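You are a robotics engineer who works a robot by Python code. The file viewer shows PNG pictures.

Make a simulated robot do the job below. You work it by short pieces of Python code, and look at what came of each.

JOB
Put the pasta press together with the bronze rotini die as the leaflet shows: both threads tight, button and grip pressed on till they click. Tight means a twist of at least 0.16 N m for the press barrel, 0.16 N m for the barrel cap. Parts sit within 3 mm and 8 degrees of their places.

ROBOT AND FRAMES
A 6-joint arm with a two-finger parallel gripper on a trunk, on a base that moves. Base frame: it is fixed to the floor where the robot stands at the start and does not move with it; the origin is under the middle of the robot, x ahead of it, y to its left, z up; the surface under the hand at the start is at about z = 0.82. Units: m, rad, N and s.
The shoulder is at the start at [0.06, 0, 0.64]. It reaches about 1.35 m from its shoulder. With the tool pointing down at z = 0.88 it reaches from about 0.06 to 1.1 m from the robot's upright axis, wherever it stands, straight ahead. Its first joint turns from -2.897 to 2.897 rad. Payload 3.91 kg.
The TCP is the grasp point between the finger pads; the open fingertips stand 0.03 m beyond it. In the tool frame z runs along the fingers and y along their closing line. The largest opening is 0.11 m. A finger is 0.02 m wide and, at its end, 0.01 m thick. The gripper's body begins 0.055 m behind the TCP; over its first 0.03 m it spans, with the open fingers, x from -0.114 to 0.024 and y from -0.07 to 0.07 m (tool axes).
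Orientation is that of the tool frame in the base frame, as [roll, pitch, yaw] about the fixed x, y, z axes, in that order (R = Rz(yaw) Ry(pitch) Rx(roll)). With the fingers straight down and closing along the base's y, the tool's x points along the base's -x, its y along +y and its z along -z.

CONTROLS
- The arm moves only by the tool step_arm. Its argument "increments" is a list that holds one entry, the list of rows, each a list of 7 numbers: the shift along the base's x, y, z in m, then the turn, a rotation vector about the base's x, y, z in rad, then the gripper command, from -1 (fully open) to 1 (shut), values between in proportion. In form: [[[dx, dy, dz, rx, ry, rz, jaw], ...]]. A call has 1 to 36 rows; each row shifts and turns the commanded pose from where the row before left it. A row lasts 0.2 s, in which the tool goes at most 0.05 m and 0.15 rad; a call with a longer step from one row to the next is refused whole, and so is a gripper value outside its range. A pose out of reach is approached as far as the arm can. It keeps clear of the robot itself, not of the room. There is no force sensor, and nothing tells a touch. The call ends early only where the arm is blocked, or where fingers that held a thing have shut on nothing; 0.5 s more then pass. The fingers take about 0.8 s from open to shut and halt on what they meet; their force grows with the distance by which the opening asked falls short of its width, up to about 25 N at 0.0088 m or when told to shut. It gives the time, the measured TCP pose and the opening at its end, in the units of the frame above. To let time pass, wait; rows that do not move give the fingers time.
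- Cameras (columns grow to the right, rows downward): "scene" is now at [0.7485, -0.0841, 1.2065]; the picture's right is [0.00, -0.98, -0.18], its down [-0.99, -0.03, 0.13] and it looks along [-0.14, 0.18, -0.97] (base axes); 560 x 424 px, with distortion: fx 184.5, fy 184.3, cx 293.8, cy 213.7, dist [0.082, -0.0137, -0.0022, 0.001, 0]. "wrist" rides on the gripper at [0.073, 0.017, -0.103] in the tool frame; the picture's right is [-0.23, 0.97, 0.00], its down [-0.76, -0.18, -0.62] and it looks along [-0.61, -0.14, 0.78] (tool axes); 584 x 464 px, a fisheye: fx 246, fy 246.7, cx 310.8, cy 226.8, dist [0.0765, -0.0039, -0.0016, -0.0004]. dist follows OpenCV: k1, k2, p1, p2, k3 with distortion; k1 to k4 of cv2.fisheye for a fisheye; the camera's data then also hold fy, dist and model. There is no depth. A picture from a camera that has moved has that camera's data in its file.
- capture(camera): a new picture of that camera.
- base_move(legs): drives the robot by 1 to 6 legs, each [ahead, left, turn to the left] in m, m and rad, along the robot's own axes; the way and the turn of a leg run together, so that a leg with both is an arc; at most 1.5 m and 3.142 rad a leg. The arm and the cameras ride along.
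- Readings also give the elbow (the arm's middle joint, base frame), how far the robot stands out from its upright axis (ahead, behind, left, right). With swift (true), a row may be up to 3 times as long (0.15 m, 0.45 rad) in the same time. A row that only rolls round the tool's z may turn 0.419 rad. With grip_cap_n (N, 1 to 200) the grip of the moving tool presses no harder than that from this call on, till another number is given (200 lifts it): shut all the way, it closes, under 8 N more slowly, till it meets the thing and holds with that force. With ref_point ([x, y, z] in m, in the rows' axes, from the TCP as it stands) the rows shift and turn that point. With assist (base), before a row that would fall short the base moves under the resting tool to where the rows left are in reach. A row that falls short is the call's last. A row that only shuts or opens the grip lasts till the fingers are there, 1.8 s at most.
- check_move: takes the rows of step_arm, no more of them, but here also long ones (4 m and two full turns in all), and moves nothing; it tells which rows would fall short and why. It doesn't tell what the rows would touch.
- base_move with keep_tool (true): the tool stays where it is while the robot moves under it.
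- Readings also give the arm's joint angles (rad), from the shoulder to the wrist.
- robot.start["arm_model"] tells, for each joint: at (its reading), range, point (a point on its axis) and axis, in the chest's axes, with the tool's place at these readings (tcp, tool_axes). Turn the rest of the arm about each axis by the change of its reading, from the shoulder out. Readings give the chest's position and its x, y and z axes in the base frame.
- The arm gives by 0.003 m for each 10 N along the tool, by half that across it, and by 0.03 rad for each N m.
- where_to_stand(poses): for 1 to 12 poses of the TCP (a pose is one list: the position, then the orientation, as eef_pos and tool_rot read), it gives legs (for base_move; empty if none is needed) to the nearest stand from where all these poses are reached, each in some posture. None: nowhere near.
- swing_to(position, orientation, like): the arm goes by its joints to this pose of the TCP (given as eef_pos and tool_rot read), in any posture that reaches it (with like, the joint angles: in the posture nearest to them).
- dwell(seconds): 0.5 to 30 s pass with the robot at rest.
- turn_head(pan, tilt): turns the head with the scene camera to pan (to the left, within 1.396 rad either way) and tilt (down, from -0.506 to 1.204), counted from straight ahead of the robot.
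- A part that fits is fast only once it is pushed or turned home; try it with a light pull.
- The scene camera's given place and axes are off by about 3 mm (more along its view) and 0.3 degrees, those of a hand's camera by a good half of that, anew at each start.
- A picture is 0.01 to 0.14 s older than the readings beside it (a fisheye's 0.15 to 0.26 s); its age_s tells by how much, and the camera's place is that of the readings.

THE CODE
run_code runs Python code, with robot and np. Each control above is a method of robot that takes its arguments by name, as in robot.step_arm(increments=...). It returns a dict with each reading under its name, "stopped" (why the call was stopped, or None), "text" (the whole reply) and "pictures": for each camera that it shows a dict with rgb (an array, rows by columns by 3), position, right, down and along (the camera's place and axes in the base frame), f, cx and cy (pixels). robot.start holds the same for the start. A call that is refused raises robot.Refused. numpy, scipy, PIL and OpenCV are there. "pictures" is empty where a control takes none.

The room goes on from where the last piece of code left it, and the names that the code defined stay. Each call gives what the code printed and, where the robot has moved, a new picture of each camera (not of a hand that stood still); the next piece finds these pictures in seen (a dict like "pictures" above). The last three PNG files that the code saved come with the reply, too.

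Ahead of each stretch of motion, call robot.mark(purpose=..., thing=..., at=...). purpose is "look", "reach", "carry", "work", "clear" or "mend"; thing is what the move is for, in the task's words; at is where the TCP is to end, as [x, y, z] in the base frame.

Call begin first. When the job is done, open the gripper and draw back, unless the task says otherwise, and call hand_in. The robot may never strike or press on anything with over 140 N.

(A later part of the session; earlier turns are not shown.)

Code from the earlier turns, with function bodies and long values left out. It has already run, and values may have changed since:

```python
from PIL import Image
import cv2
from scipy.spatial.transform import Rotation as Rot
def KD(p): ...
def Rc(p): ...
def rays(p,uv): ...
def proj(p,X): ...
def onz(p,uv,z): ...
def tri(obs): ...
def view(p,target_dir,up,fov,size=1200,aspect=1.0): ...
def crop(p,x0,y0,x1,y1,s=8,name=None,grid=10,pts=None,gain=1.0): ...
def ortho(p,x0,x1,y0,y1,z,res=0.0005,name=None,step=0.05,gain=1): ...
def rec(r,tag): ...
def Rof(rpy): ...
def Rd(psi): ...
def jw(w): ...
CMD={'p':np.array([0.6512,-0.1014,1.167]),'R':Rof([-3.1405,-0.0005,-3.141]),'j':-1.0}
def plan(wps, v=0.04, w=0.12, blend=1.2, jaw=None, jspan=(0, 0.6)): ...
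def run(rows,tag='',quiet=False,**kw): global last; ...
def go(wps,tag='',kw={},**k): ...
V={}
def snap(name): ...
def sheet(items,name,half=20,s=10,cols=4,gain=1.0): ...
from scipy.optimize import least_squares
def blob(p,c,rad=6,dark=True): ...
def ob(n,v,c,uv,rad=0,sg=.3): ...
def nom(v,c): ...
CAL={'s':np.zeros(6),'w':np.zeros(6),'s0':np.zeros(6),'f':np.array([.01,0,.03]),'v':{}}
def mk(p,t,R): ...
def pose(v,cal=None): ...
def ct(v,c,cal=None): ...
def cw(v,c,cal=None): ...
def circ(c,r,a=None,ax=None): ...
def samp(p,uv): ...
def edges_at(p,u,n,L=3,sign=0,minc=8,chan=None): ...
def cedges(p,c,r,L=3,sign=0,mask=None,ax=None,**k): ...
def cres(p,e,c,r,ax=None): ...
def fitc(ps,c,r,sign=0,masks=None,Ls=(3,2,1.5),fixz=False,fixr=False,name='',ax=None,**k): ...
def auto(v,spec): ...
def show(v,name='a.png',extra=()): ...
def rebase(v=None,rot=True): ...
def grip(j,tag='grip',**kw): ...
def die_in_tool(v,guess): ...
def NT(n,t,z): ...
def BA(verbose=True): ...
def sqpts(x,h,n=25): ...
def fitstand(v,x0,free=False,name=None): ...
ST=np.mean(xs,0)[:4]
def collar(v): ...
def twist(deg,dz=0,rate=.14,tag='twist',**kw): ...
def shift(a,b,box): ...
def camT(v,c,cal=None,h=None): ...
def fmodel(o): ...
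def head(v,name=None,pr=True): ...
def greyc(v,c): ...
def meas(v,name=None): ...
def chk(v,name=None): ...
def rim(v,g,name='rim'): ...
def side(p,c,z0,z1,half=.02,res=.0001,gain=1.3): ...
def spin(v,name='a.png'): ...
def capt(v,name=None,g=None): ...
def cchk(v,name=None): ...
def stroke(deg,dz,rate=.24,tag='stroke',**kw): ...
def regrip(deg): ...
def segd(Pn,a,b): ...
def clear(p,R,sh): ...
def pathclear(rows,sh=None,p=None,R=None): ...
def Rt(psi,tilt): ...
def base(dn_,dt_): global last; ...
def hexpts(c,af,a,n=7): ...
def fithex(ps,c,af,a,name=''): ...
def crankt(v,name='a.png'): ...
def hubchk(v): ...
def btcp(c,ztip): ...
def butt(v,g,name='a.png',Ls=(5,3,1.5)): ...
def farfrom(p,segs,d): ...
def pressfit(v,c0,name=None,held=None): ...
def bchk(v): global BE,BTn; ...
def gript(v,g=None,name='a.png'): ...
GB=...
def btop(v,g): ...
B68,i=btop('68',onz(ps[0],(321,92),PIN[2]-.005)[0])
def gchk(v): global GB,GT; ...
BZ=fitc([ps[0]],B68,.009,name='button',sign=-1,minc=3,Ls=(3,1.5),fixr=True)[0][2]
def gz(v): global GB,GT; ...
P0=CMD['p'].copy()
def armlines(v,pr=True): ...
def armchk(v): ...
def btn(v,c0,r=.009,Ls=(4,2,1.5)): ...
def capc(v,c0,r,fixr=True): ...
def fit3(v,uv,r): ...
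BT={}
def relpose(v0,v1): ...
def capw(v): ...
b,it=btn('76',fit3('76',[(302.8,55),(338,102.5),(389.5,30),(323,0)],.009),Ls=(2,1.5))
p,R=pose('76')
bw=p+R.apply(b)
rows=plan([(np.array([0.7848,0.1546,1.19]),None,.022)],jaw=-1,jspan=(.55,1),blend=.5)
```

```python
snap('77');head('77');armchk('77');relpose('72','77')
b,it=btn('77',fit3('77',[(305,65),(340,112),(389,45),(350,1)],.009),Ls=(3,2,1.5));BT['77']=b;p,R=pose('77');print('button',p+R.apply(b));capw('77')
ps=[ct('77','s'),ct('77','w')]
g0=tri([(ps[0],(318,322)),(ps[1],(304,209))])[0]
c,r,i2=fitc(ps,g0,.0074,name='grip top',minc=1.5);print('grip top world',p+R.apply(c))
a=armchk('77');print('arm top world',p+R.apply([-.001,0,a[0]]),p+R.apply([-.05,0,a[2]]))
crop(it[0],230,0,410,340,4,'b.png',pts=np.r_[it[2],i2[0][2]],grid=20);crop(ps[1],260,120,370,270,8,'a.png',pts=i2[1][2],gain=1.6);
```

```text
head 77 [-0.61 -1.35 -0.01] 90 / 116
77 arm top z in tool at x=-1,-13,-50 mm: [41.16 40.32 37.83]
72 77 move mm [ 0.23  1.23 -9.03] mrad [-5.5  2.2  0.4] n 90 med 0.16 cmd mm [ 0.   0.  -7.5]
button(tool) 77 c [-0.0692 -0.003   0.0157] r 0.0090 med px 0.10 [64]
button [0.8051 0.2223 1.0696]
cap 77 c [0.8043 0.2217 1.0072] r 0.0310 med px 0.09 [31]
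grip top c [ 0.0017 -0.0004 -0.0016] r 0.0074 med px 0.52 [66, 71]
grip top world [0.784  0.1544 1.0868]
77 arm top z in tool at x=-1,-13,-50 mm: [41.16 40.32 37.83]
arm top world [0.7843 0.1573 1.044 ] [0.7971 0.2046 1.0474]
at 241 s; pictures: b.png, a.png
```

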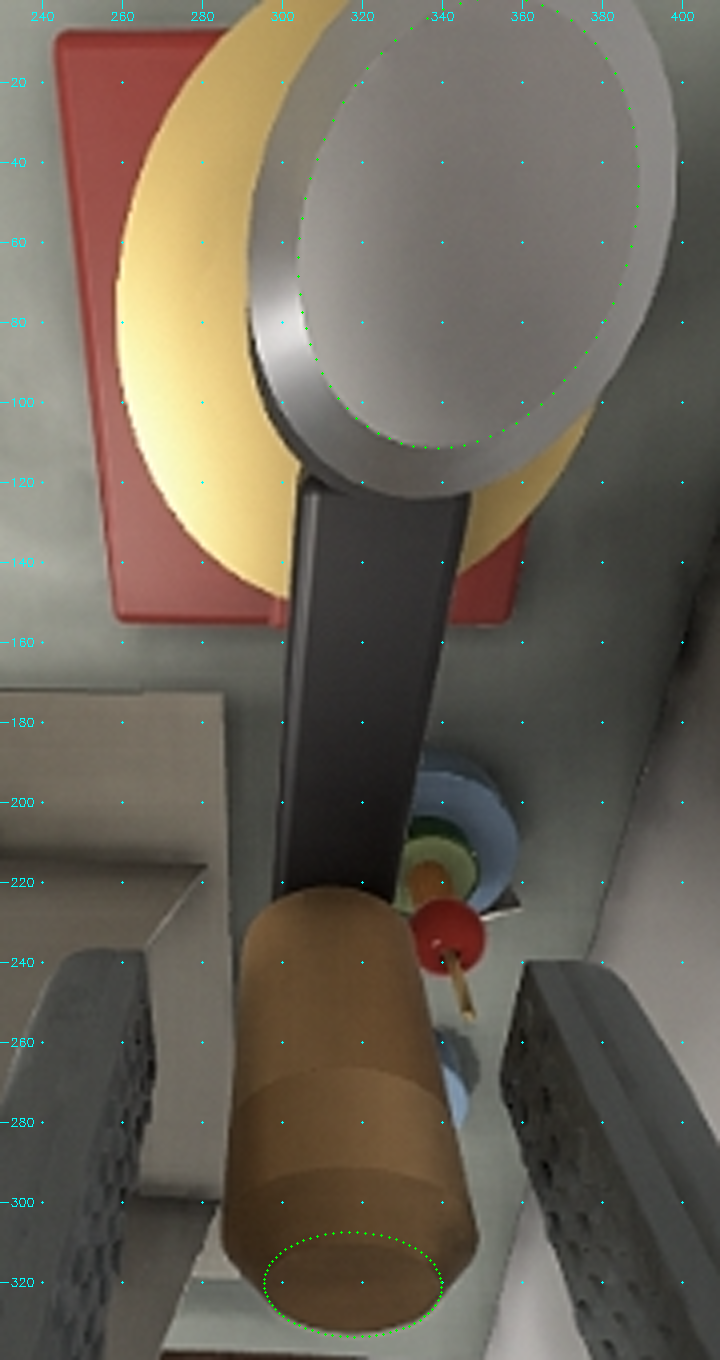

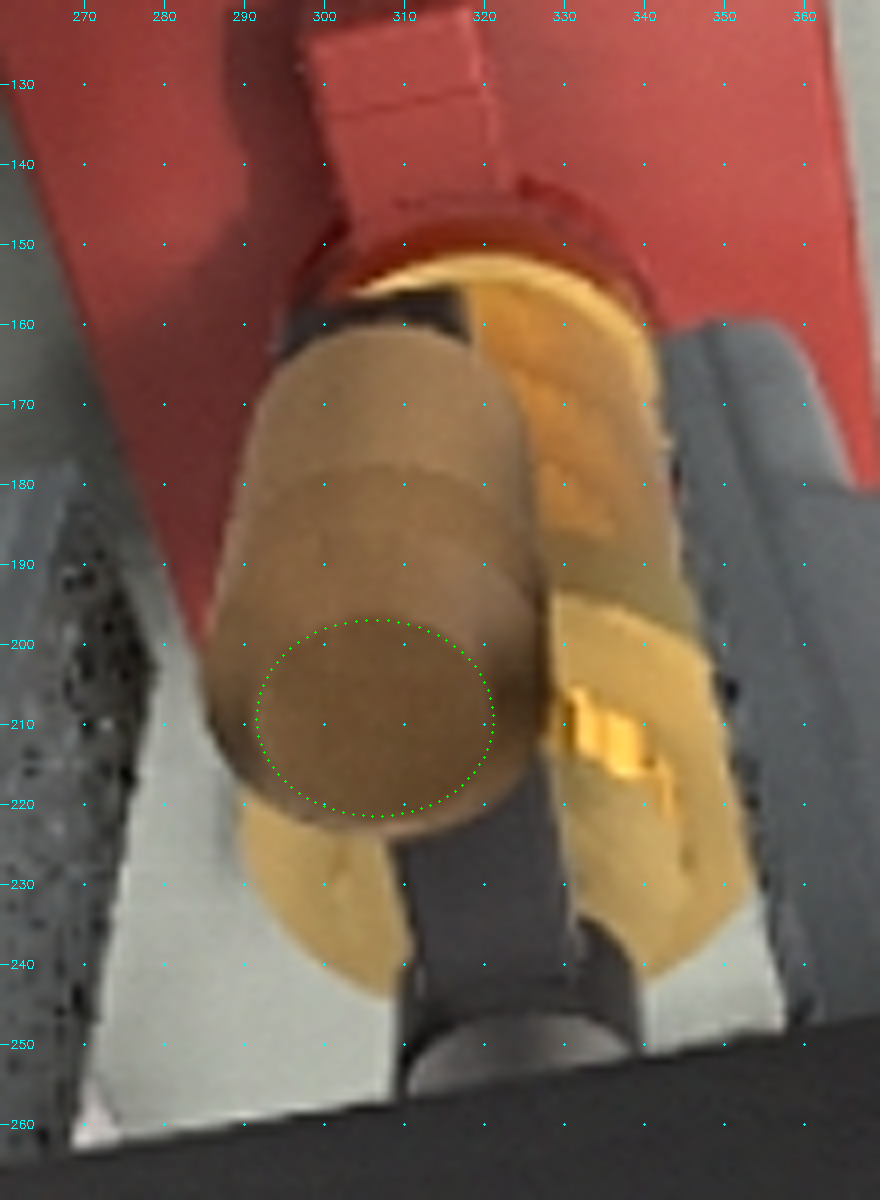

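```python
for k in list(V)[-20:]:print(k,V[k]['p'],V[k]['cmd']['p'],V[k]['open'])
print(B68,BZ)
its=[]
for v in ('68','69','70','71','72','73','74','75','76','77'):
    try:
        p,R=pose(v)
        if v not in BT:
            b,it=btn(v,R.inv().apply(np.array([.8052,.2212,1.0686])-p),Ls=(5,3,2,1.5));BT[v]=b
        q=cw(v,'s');c,r,i=capw(v);bw=p+R.apply(BT[v]);print('==',v,'button-cap mm',np.round((bw-c)*1e3,2))
        its.append(crop(q,240,0,420,170,3,pts=np.r_[proj(q,circ(bw,.009)),i[0][2]],grid=0))
    except Exception as e:print(v,e)
Image.fromarray(np.vstack([np.hstack(its[:3]),np.hstack(its[4:7]),np.hstack(its[7:10])])).save('a.png')
```

```text
58 [ 0.6831 -0.2501  0.8776] [ 0.6831 -0.2511  0.8775] 0.0439
59 [ 0.684  -0.254   0.8528] [ 0.6836 -0.2516  0.8538] 0.0227
60 [0.8302 0.1811 1.1493] [0.8302 0.1811 1.1493] 0.0227
61 [0.8046 0.213  1.0999] [0.8043 0.2124 1.0971] 0.0227
62 [0.8045 0.2115 1.0863] [0.8044 0.2128 1.0884] 0.0227
63 [0.8031 0.2115 1.0819] [0.8045 0.2136 1.0754] 0.0227
64 [0.8027 0.2107 1.0791] [0.8045 0.214  1.0724] 0.0228
65 [0.8039 0.2116 1.0816] [0.8044 0.2128 1.0859] 0.0228
66 [0.7872 0.2445 1.1439] [0.785 0.245 1.145] 0.0419
67 [0.6372 0.3654 0.9002] [0.6392 0.363  0.9   ] 0.0419
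68 [0.7861 0.156  1.1496] [0.7856 0.1554 1.149 ] 0.022
69 [0.7854 0.1546 1.1197] [0.7853 0.1534 1.1189] 0.022
70 [0.7841 0.1542 1.1073] [0.7848 0.1546 1.1092] 0.022
71 [0.7839 0.155  1.0942] [0.7848 0.1546 1.0937] 0.022
72 [0.7839 0.155  1.0942] [0.7848 0.1546 1.0937] 0.022
73 [0.7838 0.1539 1.0862] [0.7848 0.1546 1.0837] 0.022
74 [0.7829 0.1515 1.0821] [0.7848 0.1546 1.0787] 0.022
75 [0.7837 0.1536 1.0915] [0.7848 0.1546 1.0937] 0.022
76 [0.7836 0.1535 1.0853] [0.7848 0.1546 1.0862] 0.022
77 [0.7843 0.156  1.0837] [0.7848 0.1546 1.0862] 0.0421
[0.8063 0.2199 1.069 ] 1.068710386177815
button(tool) 68 c [-0.0664 -0.0029  0.0814] r 0.0090 med px 0.09 [72]
cap 68 c [0.8058 0.2202 1.008 ] r 0.0310 med px 0.09 [60]
== 68 button-cap mm [ 0.48 -0.31 60.6 ]
button(tool) 69 c [-0.0693 -0.002   0.0518] r 0.0090 med px 0.10 [72]
cap 69 c [0.8047 0.2217 1.0074] r 0.0310 med px 0.09 [60]
== 69 button-cap mm [ 0.69 -0.37 60.94]
button(tool) 70 c [-0.0693 -0.0025  0.0324] r 0.0090 med px 0.62 [64]
cap 70 c [0.8038 0.221  1.0058] r 0.0310 med px 0.09 [37]
== 70 button-cap mm [ 0.71 -0.39 69.47]
button(tool) 71 c [-0.0692 -0.0032  0.026 ] r 0.0090 med px 0.10 [71]
cap 71 c [0.8045 0.2215 1.0077] r 0.0310 med px 0.08 [35]
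== 71 button-cap mm [ 0.56 -0.4  61.06]
cap 72 c [0.8045 0.2215 1.0077] r 0.0310 med px 0.06 [35]
== 72 button-cap mm [ 0.55 -0.39 61.04]
cap 73 c [0.8049 0.2215 1.0085] r 0.0310 med px 0.09 [31]
== 73 button-cap mm [ 0.47 -0.83 61.58]
cap 74 c [0.8045 0.2217 1.0075] r 0.0310 med px 0.09 [29]
== 74 button-cap mm [ 0.65  0.22 62.54]
cap 75 c [0.8046 0.2219 1.008 ] r 0.0310 med px 0.03 [29]
== 75 button-cap mm [ 0.28 -0.37 67.  ]
cap 76 c [0.8045 0.2216 1.0081] r 0.0310 med px 0.02 [30]
== 76 button-cap mm [ 0.82  0.55 62.42]
cap 77 c [0.8043 0.2217 1.0072] r 0.0310 med px 0.09 [31]
== 77 button-cap mm [ 0.73  0.6  62.4 ]
at 241 s; pictures: a.png
```

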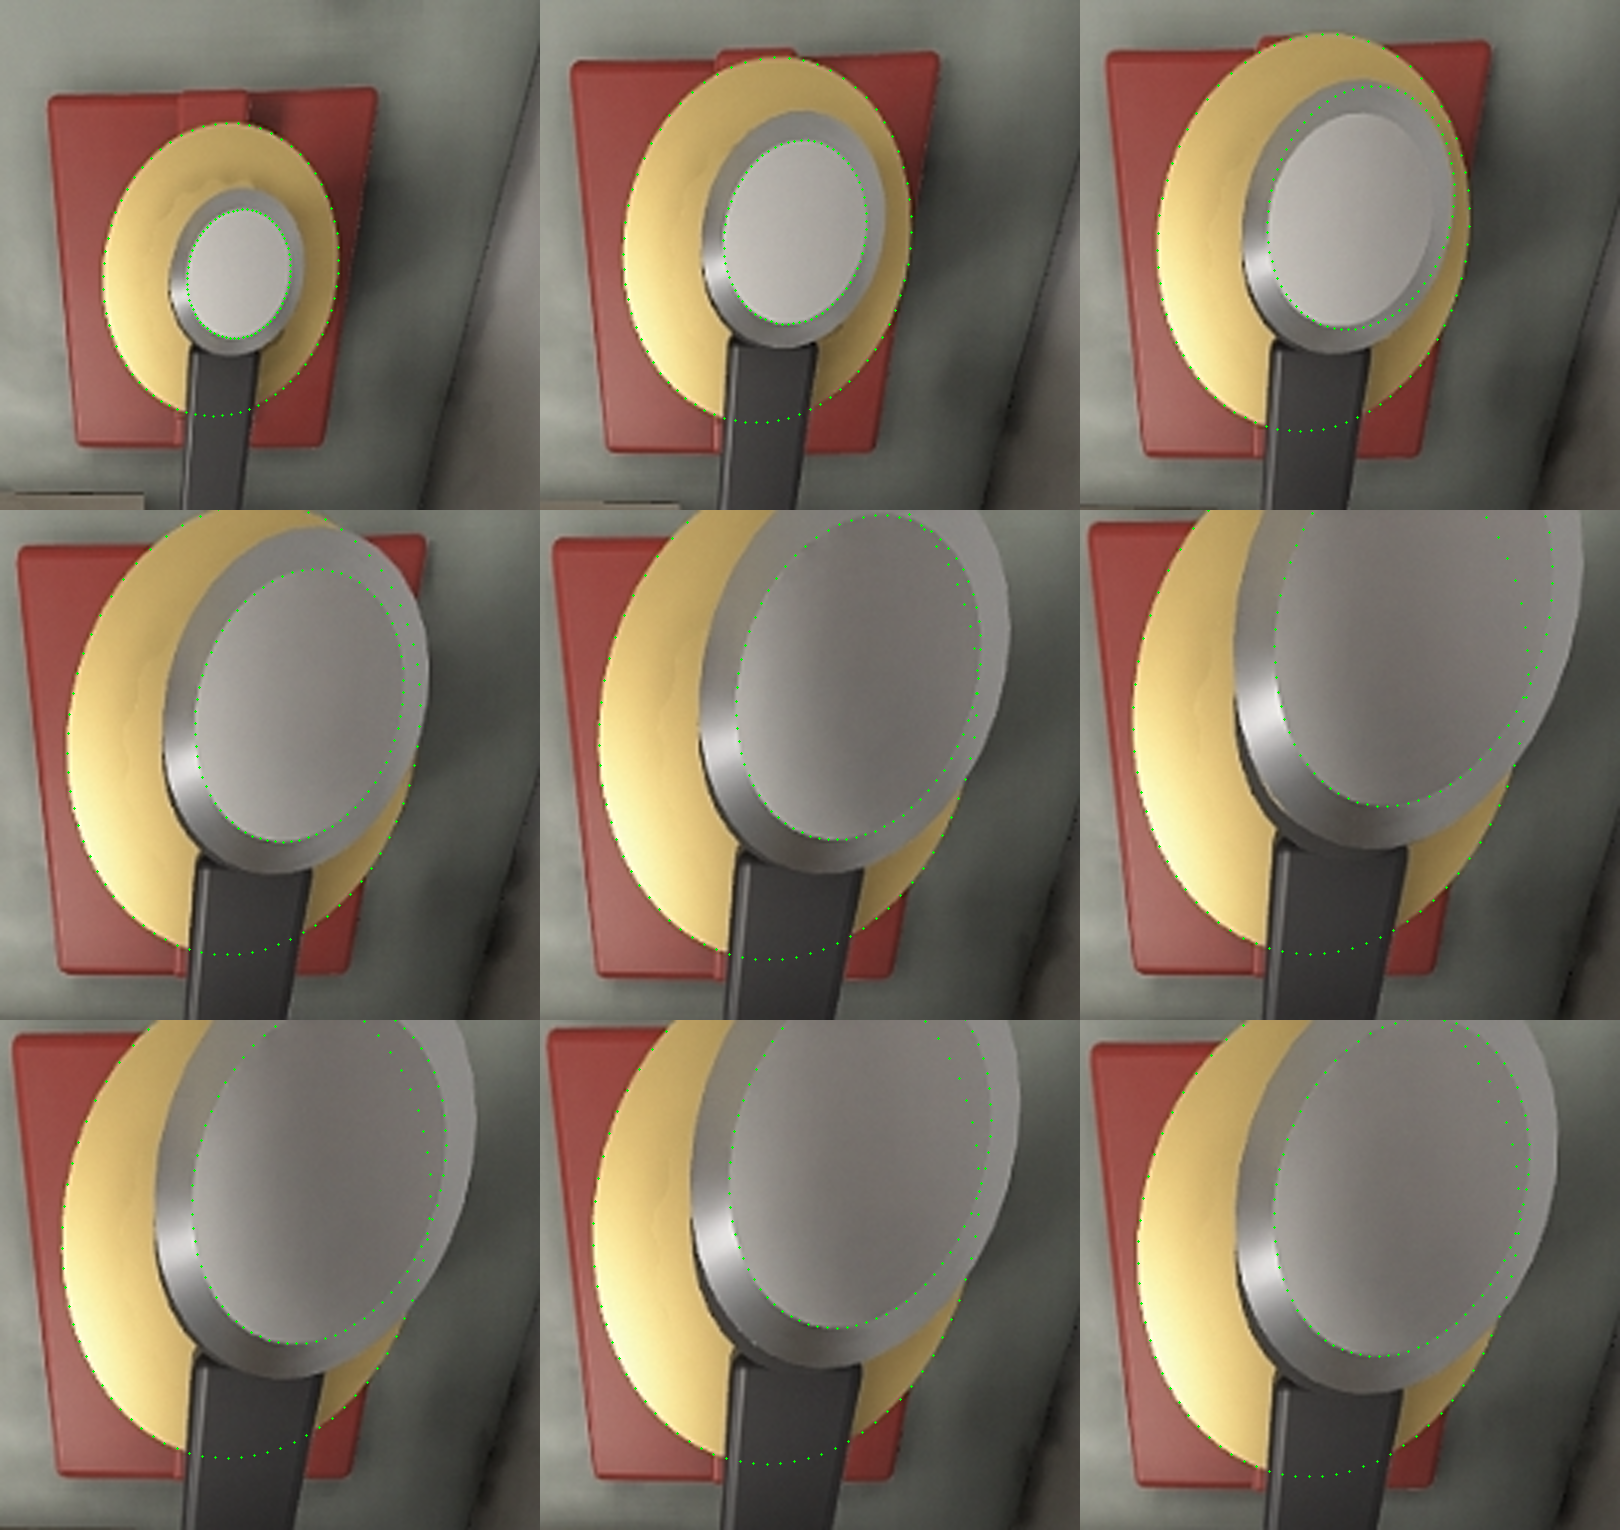

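```python
p,R=pose('77');d=R.apply(BT['77']);d[2]=0
tgt=CMD['p']+d+[0,0.0005,-.0005]
robot.mark(purpose='mend',thing='button',at=[float(a) for a in tgt])
rows=plan([(tgt,None,.015)],blend=.5);print(np.round(rows,4));print(pathclear(rows));print(fmodel(.042)[0][:,2].max())
run(rows,'tobutton')
snap('78');head('78');ps=[ct('78','s'),ct('78','w')]
c,r,it=fitc(ps,[0,0,.016],.009,name='button top (tool)',minc=1.5,Ls=(3,2,1.5),fixr=True)
sheet(it,'b.png',45,9,2,gain=1.3);show('78')
```

```text
[[ 0.002   0.0063 -0.      0.      0.      0.      0.2364]
 [ 0.0042  0.0135 -0.0001  0.      0.      0.      0.2364]
 [ 0.0042  0.0135 -0.0001  0.      0.      0.      0.2364]
 [ 0.0042  0.0135 -0.0001  0.      0.      0.      0.2364]
 [ 0.0042  0.0135 -0.0001  0.      0.      0.      0.2364]
 [ 0.002   0.0063 -0.      0.      0.      0.      0.2364]]
clear mm {'fore': 121, 'upper': 257, 'wrist': 94, 'body': 52, 'head': 83, 'cam': 81, 'fing': 39, 'wall': 83}
0.039188289943671725
0.029211963004997586
tobutton t 242.8 pos [0.8065, 0.2201, 1.0849] rot [3.137, 0.004, -1.833] open 0.0421 err mm [ 0.8 -1.  -0.8] mrad [2.8 3.4 2. ] stopped None
head 78 [-0.58 -1.4   0.04] 83 / 116
button top (tool) c [ 0.0004 -0.0003  0.0171] r 0.0090 med px 0.44 [72, 54]
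at 243 s; pictures: scene, wrist, b.png, a.png
```

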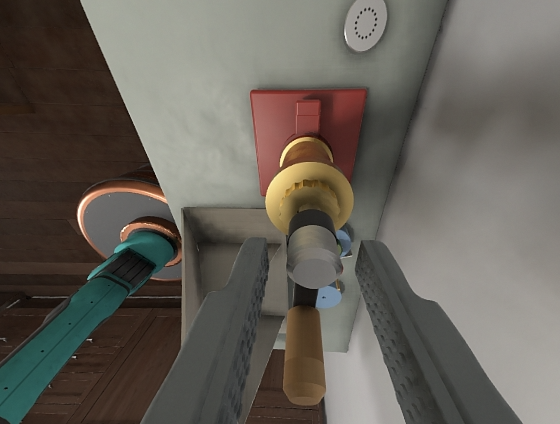

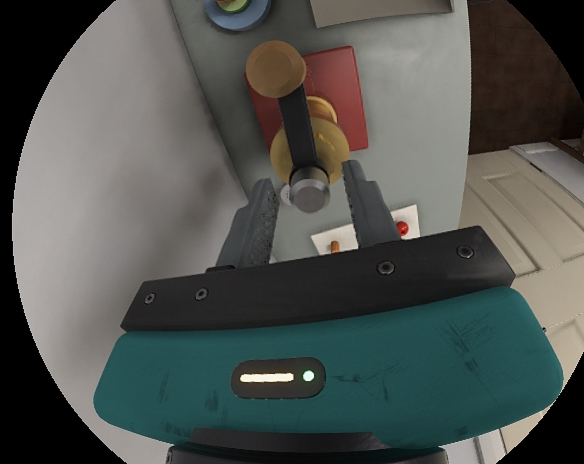

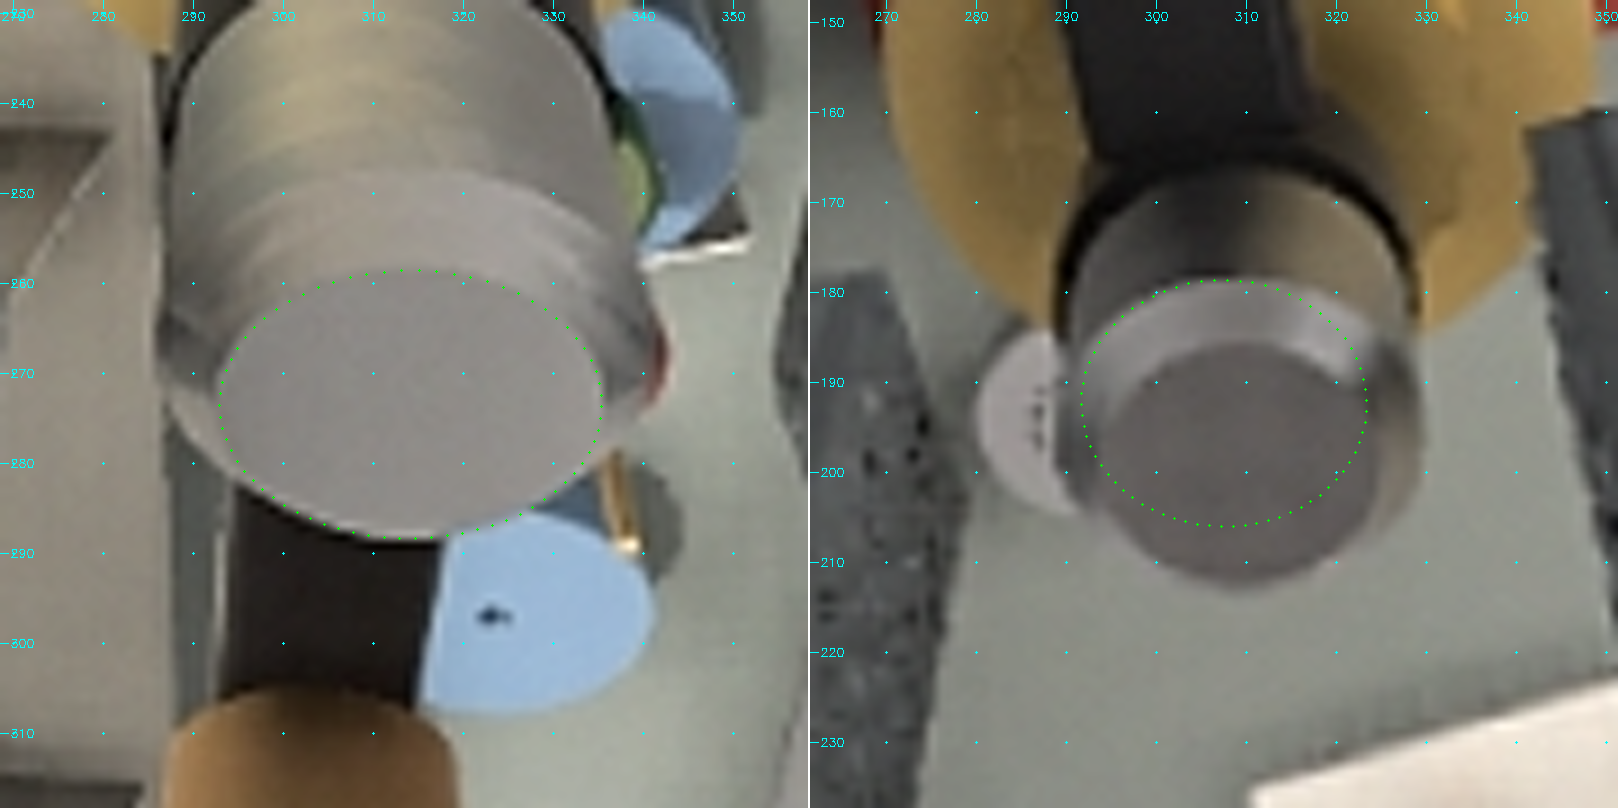

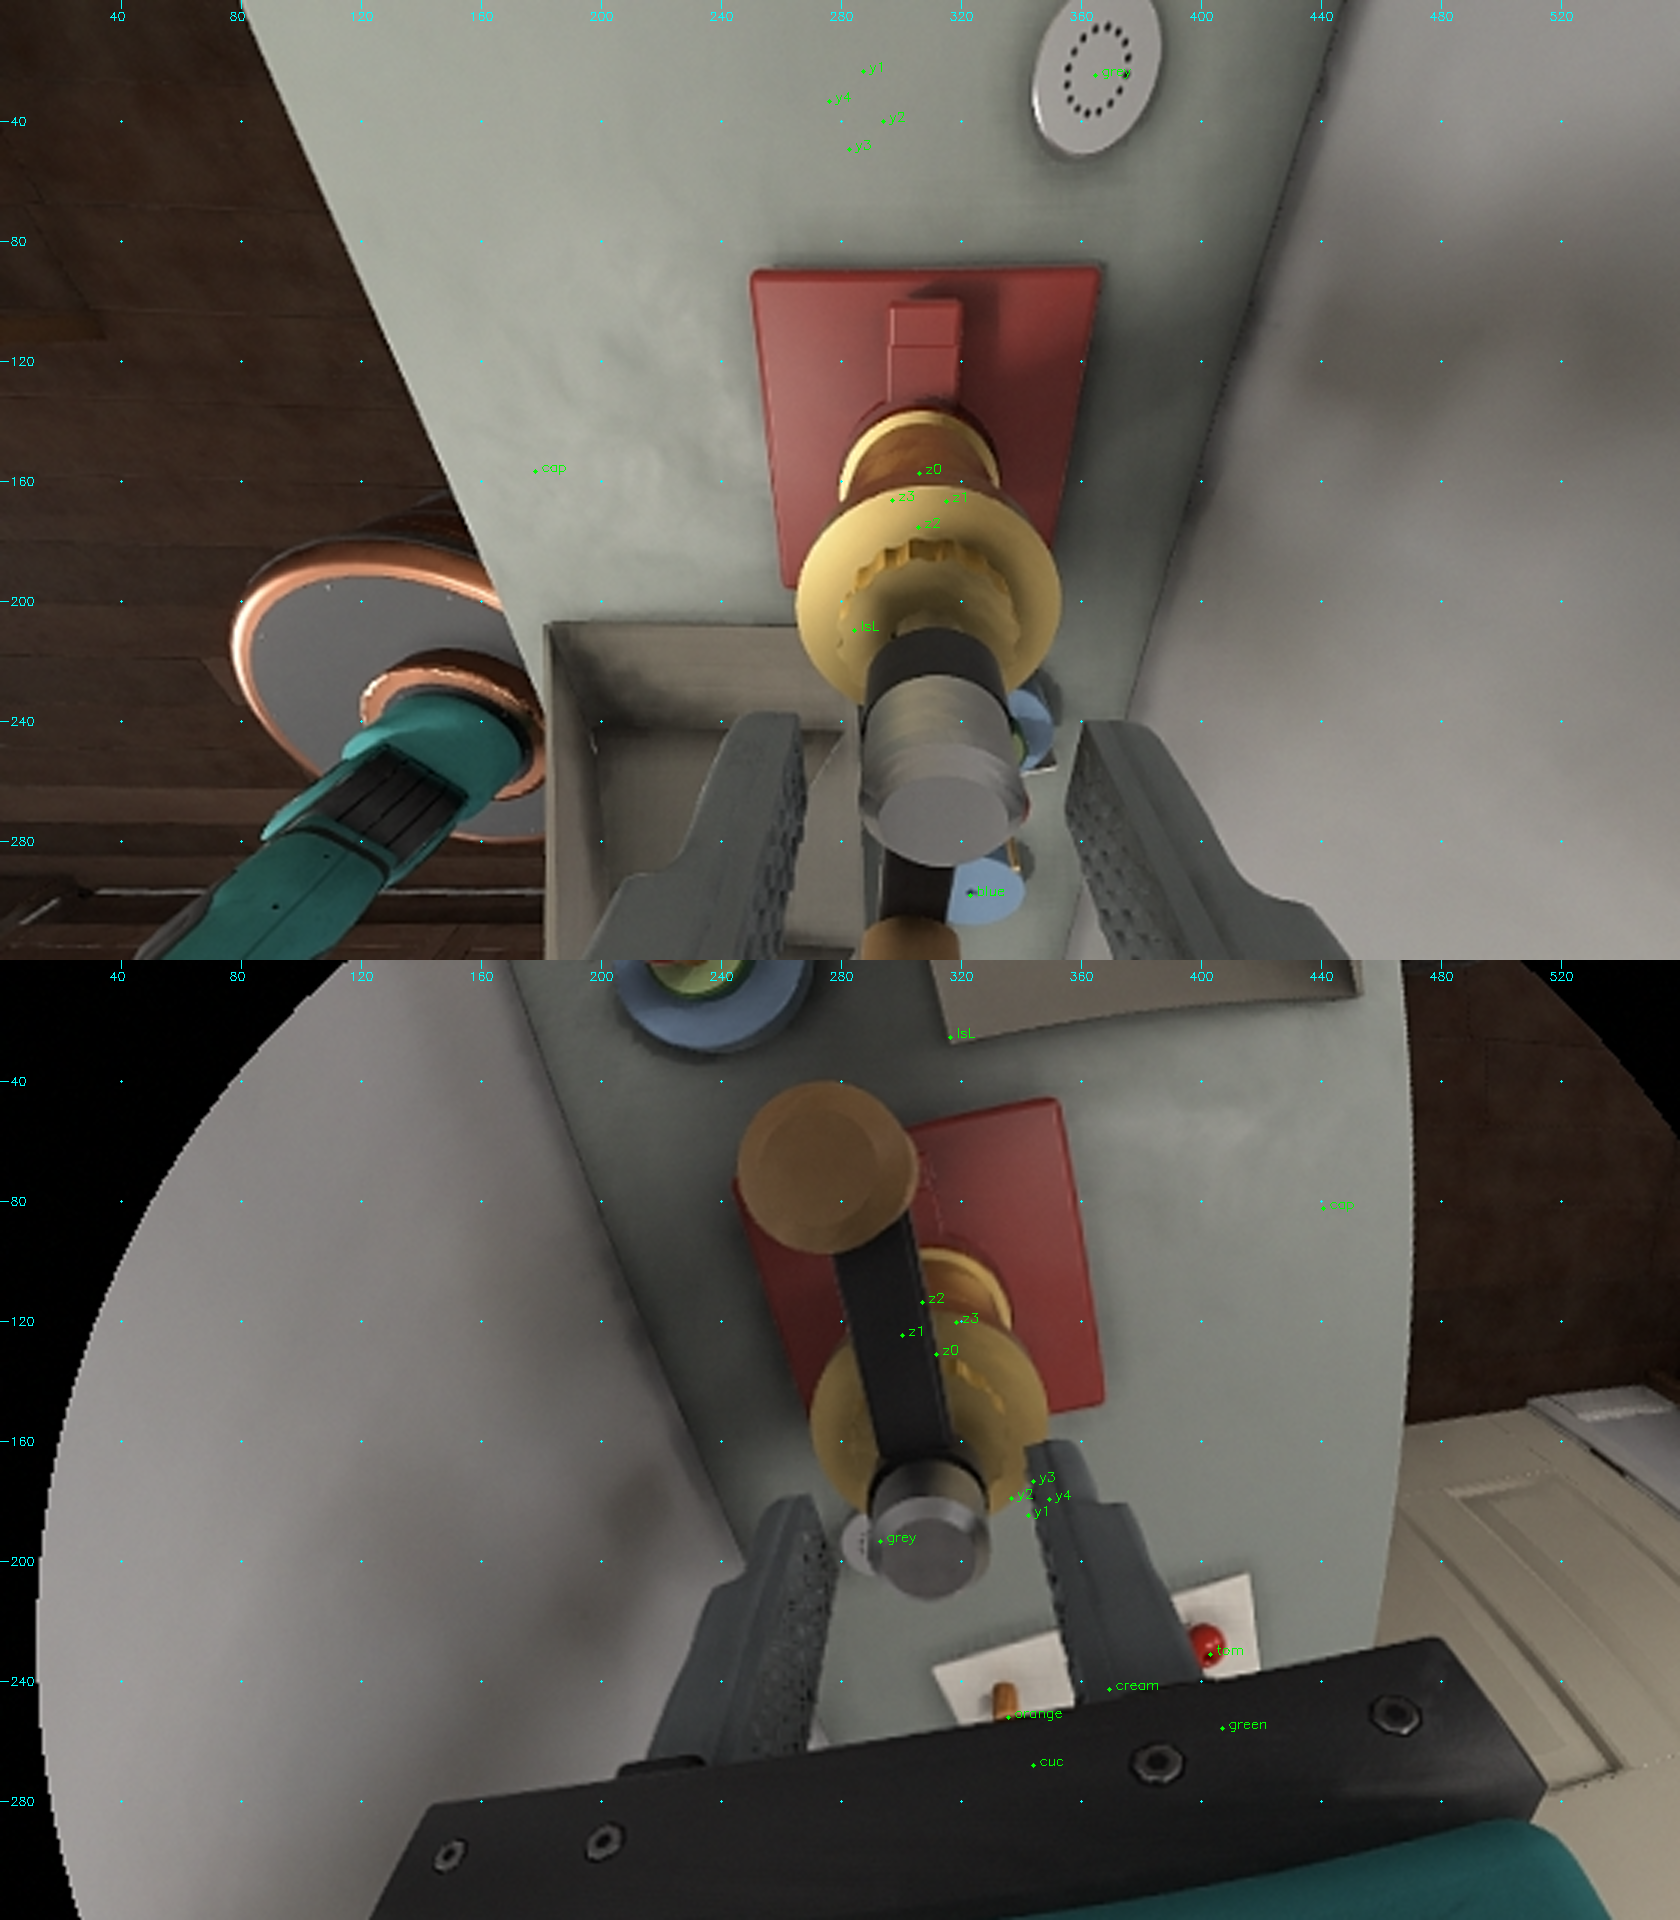

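```python
S={}
def st(v,b0,c0,g0,name='a.png',Ls=(3,2,1.5)):
    ps=[ct(v,'s'),ct(v,'w')];o=V[v]['open']/2;p,R=pose(v)
    b,r,i1=fitc(ps,b0,.009,name='button top (tool)',minc=1.5,Ls=(2.5,1.5),fixr=True)
    fing=[(np.array([xx,sg*(o+.005),.027]),np.array([xx,sg*(o+.009),-.05]),.007) for sg in(1,-1) for xx in(-.006,.006)]
    occ=fing+[(b,b+[0,0,.03],.015),(b+[.012,0,.024],b+[.07,.004,.027],.0115)]
    c,r,i2=fitc(ps,c0,.031,name='cap (tool)',masks=[farfrom(q,occ,0) for q in ps],Ls=(4,2,1.5),minc=4,fixr=True)
    g,r,i3=fitc(ps,g0,.0074,name='grip top (tool)',minc=1.,Ls=Ls,fixr=True)
    print('==',v,'button-cap',np.round(R.apply(b-c)*1e3,2),'grip-button',np.round(R.apply(g-b)*1e3,2),'cap world',p+R.apply(c))
    S[v]=(b,c,g)
    Image.fromarray(np.hstack([crop(ps[0],250,150,370,424,5,pts=np.r_[i1[0][2],i2[0][2],i3[0][2]][::2],grid=20,gain=1.4),crop(ps[1],240,0,370,274,5,pts=np.r_[i1[1][2],i2[1][2],i3[1][2]][::2],grid=20,gain=1.6)])).save(name)
b0=tri([(ps[0],(314.3,273.5)),(ps[1],(309.3,199.5))])[0];g0=tri([(ps[0],(304.5,400.5)),(ps[1],(274,67))])[0]
st('78',b0,b0+[0,0,.0624],g0,'b.png')
assert abs(S['78'][0][1])<.0012 and abs(S['78'][0][0])<.003
P1=CMD['p'].copy()
robot.mark(purpose='mend',thing='button',at=[float(P1[0]),float(P1[1]),1.083])
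grip(1,'close')
go([(P1+[0,0,-.009],None,.003)],'press',blend=.5)
snap('79');head('79');b,c,g=S['78'];st('79',b,c-[0,0,.0015],g-[0.002,0,.004],Ls=(5,3,2,1.5))
```

```text
button top (tool) c [-0.0025  0.      0.0144] r 0.0090 med px 0.34 [71, 71]
cap (tool) c [-0.0008  0.0003  0.0777] r 0.0310 med px 0.29 [54, 38]
grip top (tool) c [ 0.0683  0.0028 -0.0024] r 0.0074 med px 0.33 [72, 68]
== 78 button-cap [ 0.88  1.31 63.3 ] grip-button [-20.95 -67.79  16.52] cap world [0.8062 0.2213 1.0072]
close t 243.6 pos [0.8067, 0.2201, 1.0849] rot [3.137, 0.004, -1.833] open 0.0225 err mm [ 1.  -1.  -0.8] mrad [2.8 3.4 2. ] stopped None
press t 244.7 pos [0.8048, 0.219, 1.0833] rot [-3.141, 0.008, -1.836] open 0.0225 err mm [-0.9 -2.1  6.6] mrad [ 5.4 -2.6 -1. ] stopped None
head 79 [-0.08 -1.9   0.5 ] 66 / 116
button top (tool) c [-0.0012  0.0001  0.015 ] r 0.0090 med px 0.23 [72, 71]
cap (tool) c [-0.0012 -0.0001  0.0768] r 0.0310 med px 0.11 [54, 34]
grip top (tool) c [ 0.0677  0.0029 -0.0059] r 0.0074 med px 0.35 [71, 68]
== 79 button-cap [-0.31 -0.5  61.76] grip-button [-20.83 -65.9   20.38] cap world [0.8054 0.2208 1.0065]
at 245 s; pictures: scene, wrist, b.png, a.png
```

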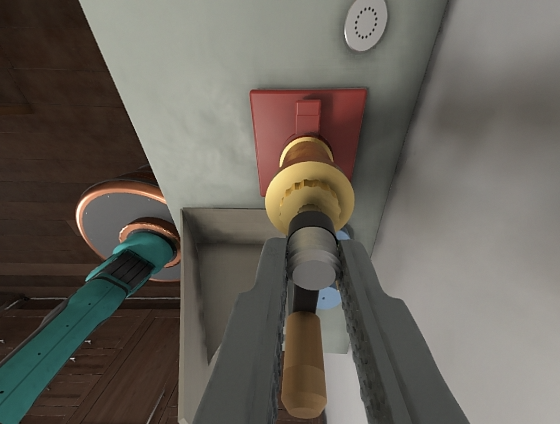

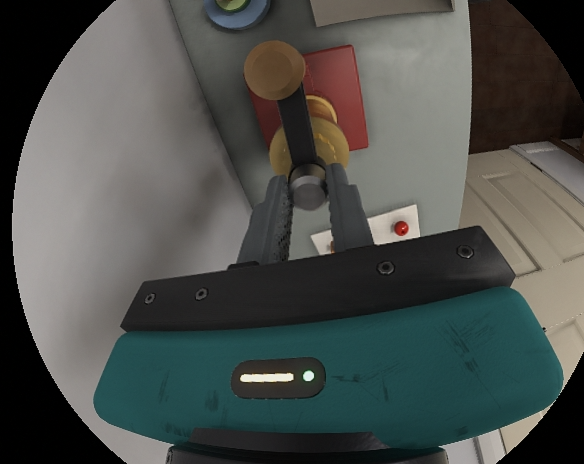

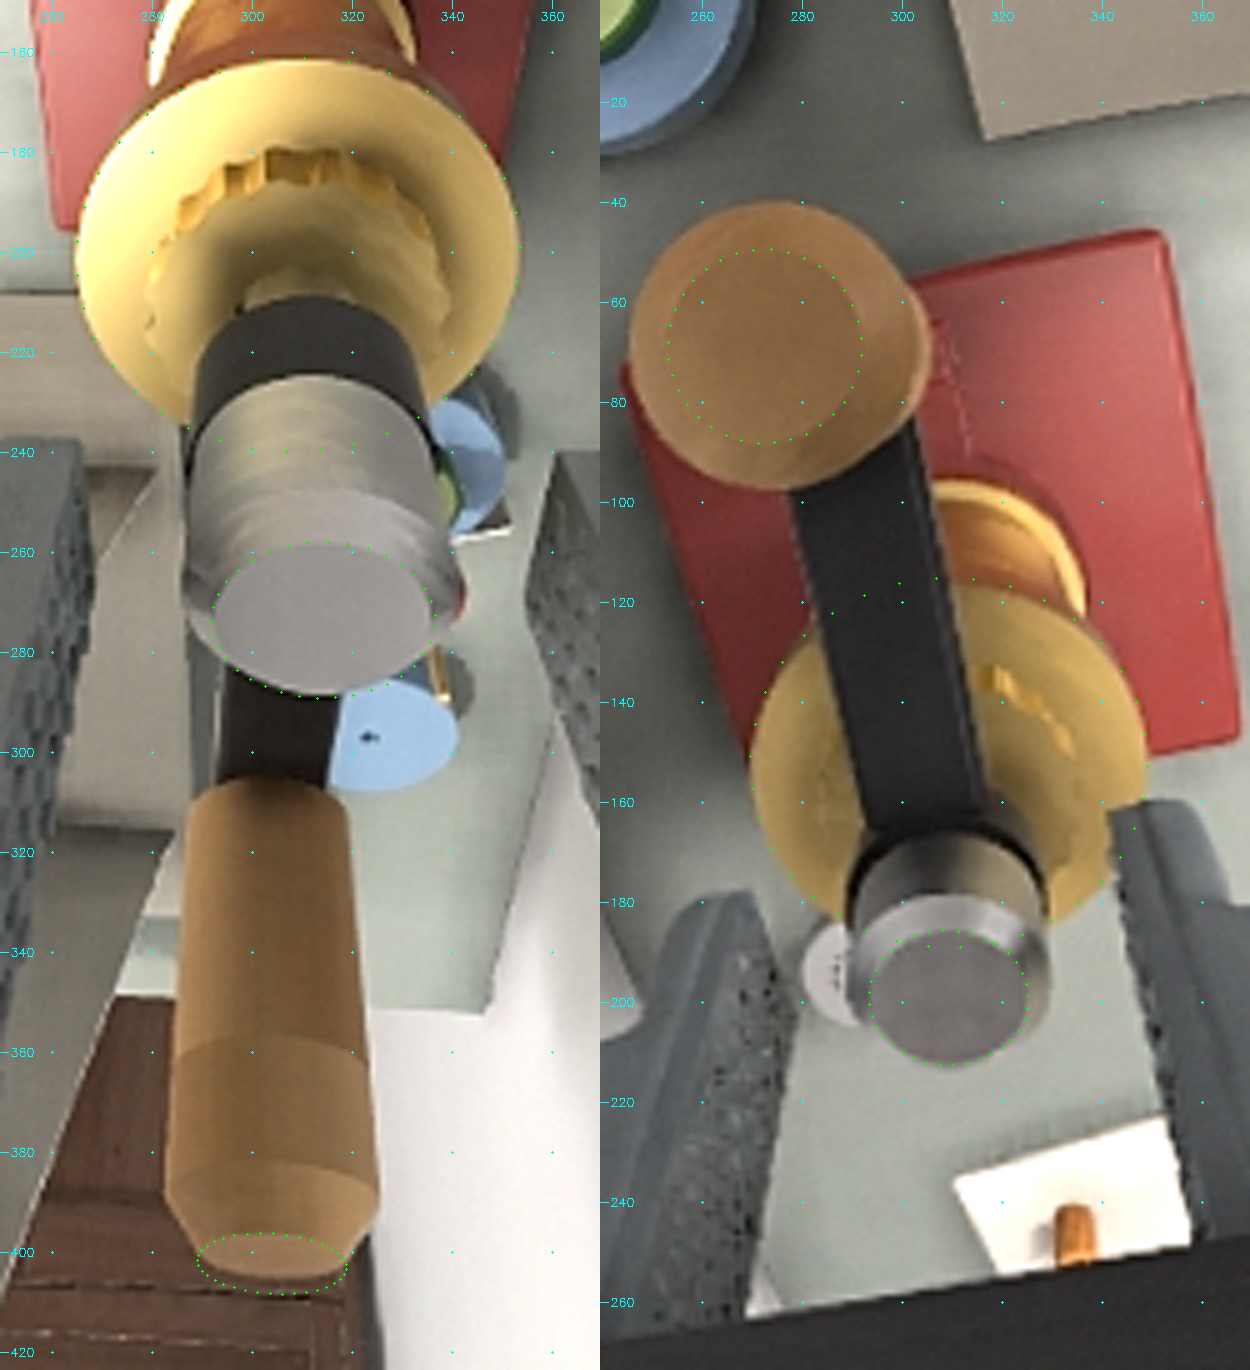

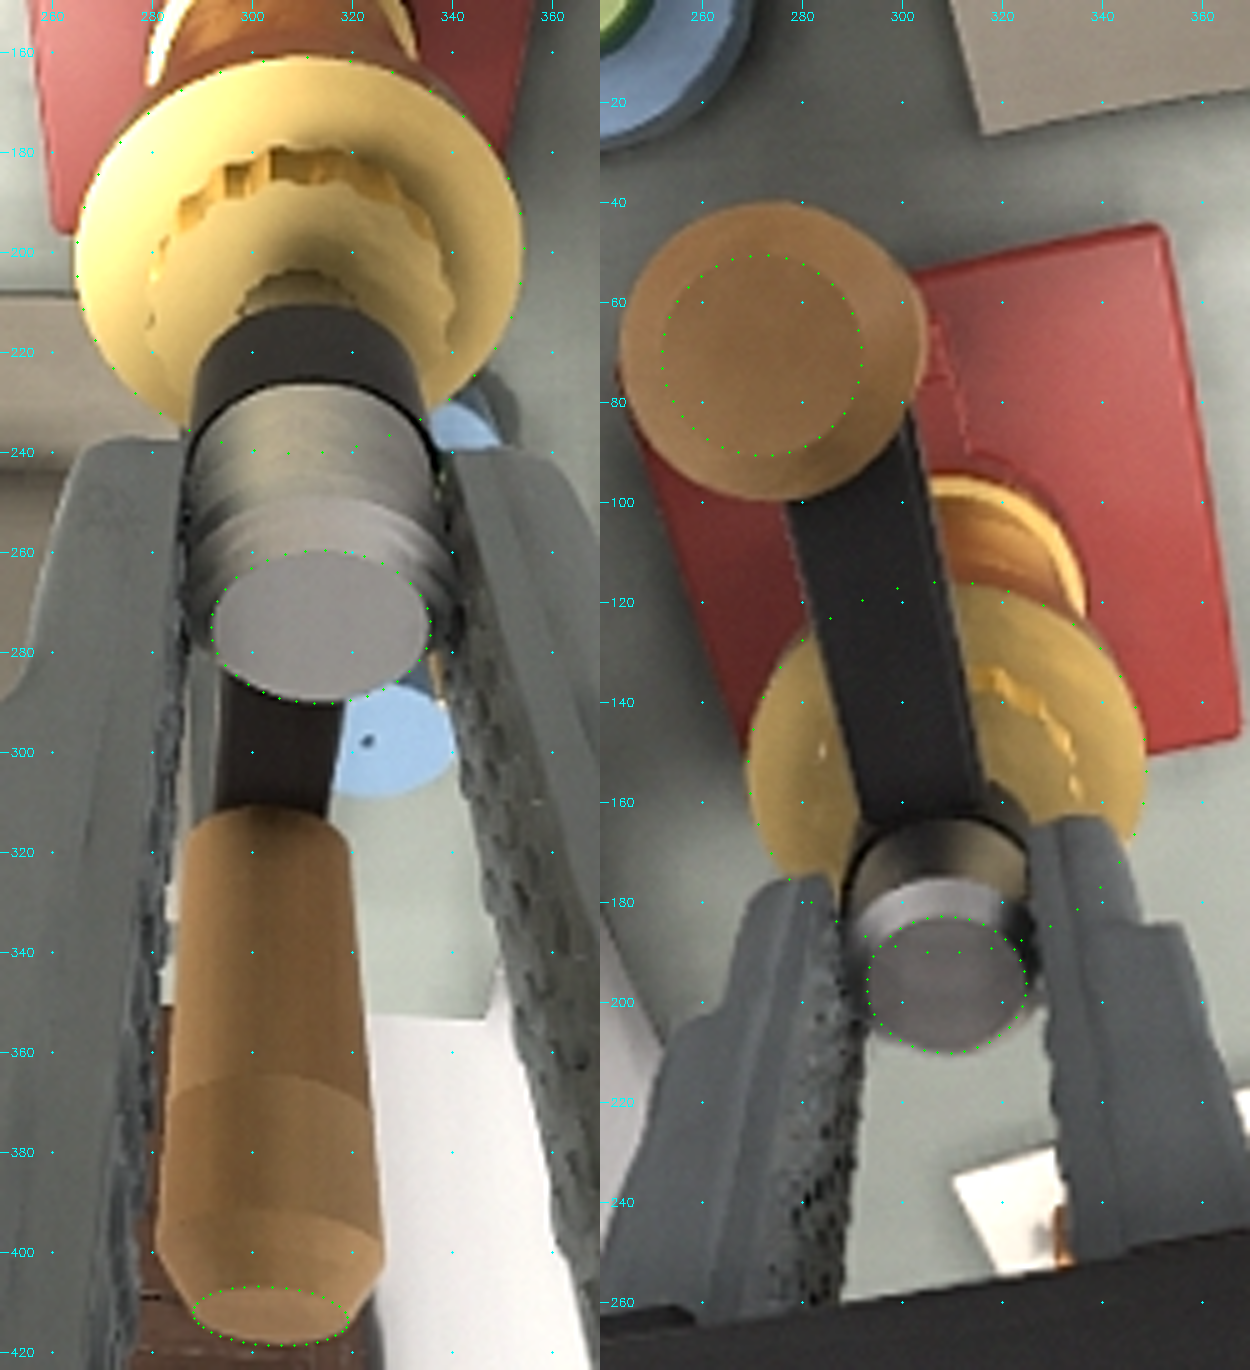

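```python
robot.mark(purpose='work',thing='button',at=[float(P1[0]),float(P1[1]),float(P1[2]+.003)])
go([(P1+[0,0,.003],None,.004)],'pull',blend=.5)
snap('80');head('80');b,c,g=S['79'];st('80',b,c+[0,0,.003],g,Ls=(5,3,2,1.5))
```

```text
pull t 245.8 pos [0.8056, 0.2211, 1.087] rot [3.139, 0.002, -1.833] open 0.0225 err mm [-0.1 -0.  -1.7] mrad [0.4 2.  2. ] stopped None
head 80 [-0.67 -1.8   0.33] 75 / 116
button top (tool) c [-0.0011  0.0001  0.0148] r 0.0090 med px 0.24 [72, 72]
cap (tool) c [-0.0004  0.0005  0.0794] r 0.0310 med px 0.18 [54, 35]
grip top (tool) c [ 0.0676  0.0029 -0.0063] r 0.0074 med px 0.33 [72, 71]
== 80 button-cap [ 0.68  0.48 64.59] grip-button [-20.44 -65.73  20.97] cap world [0.8051 0.2218 1.0076]
at 246 s; pictures: scene, wrist, a.png
```

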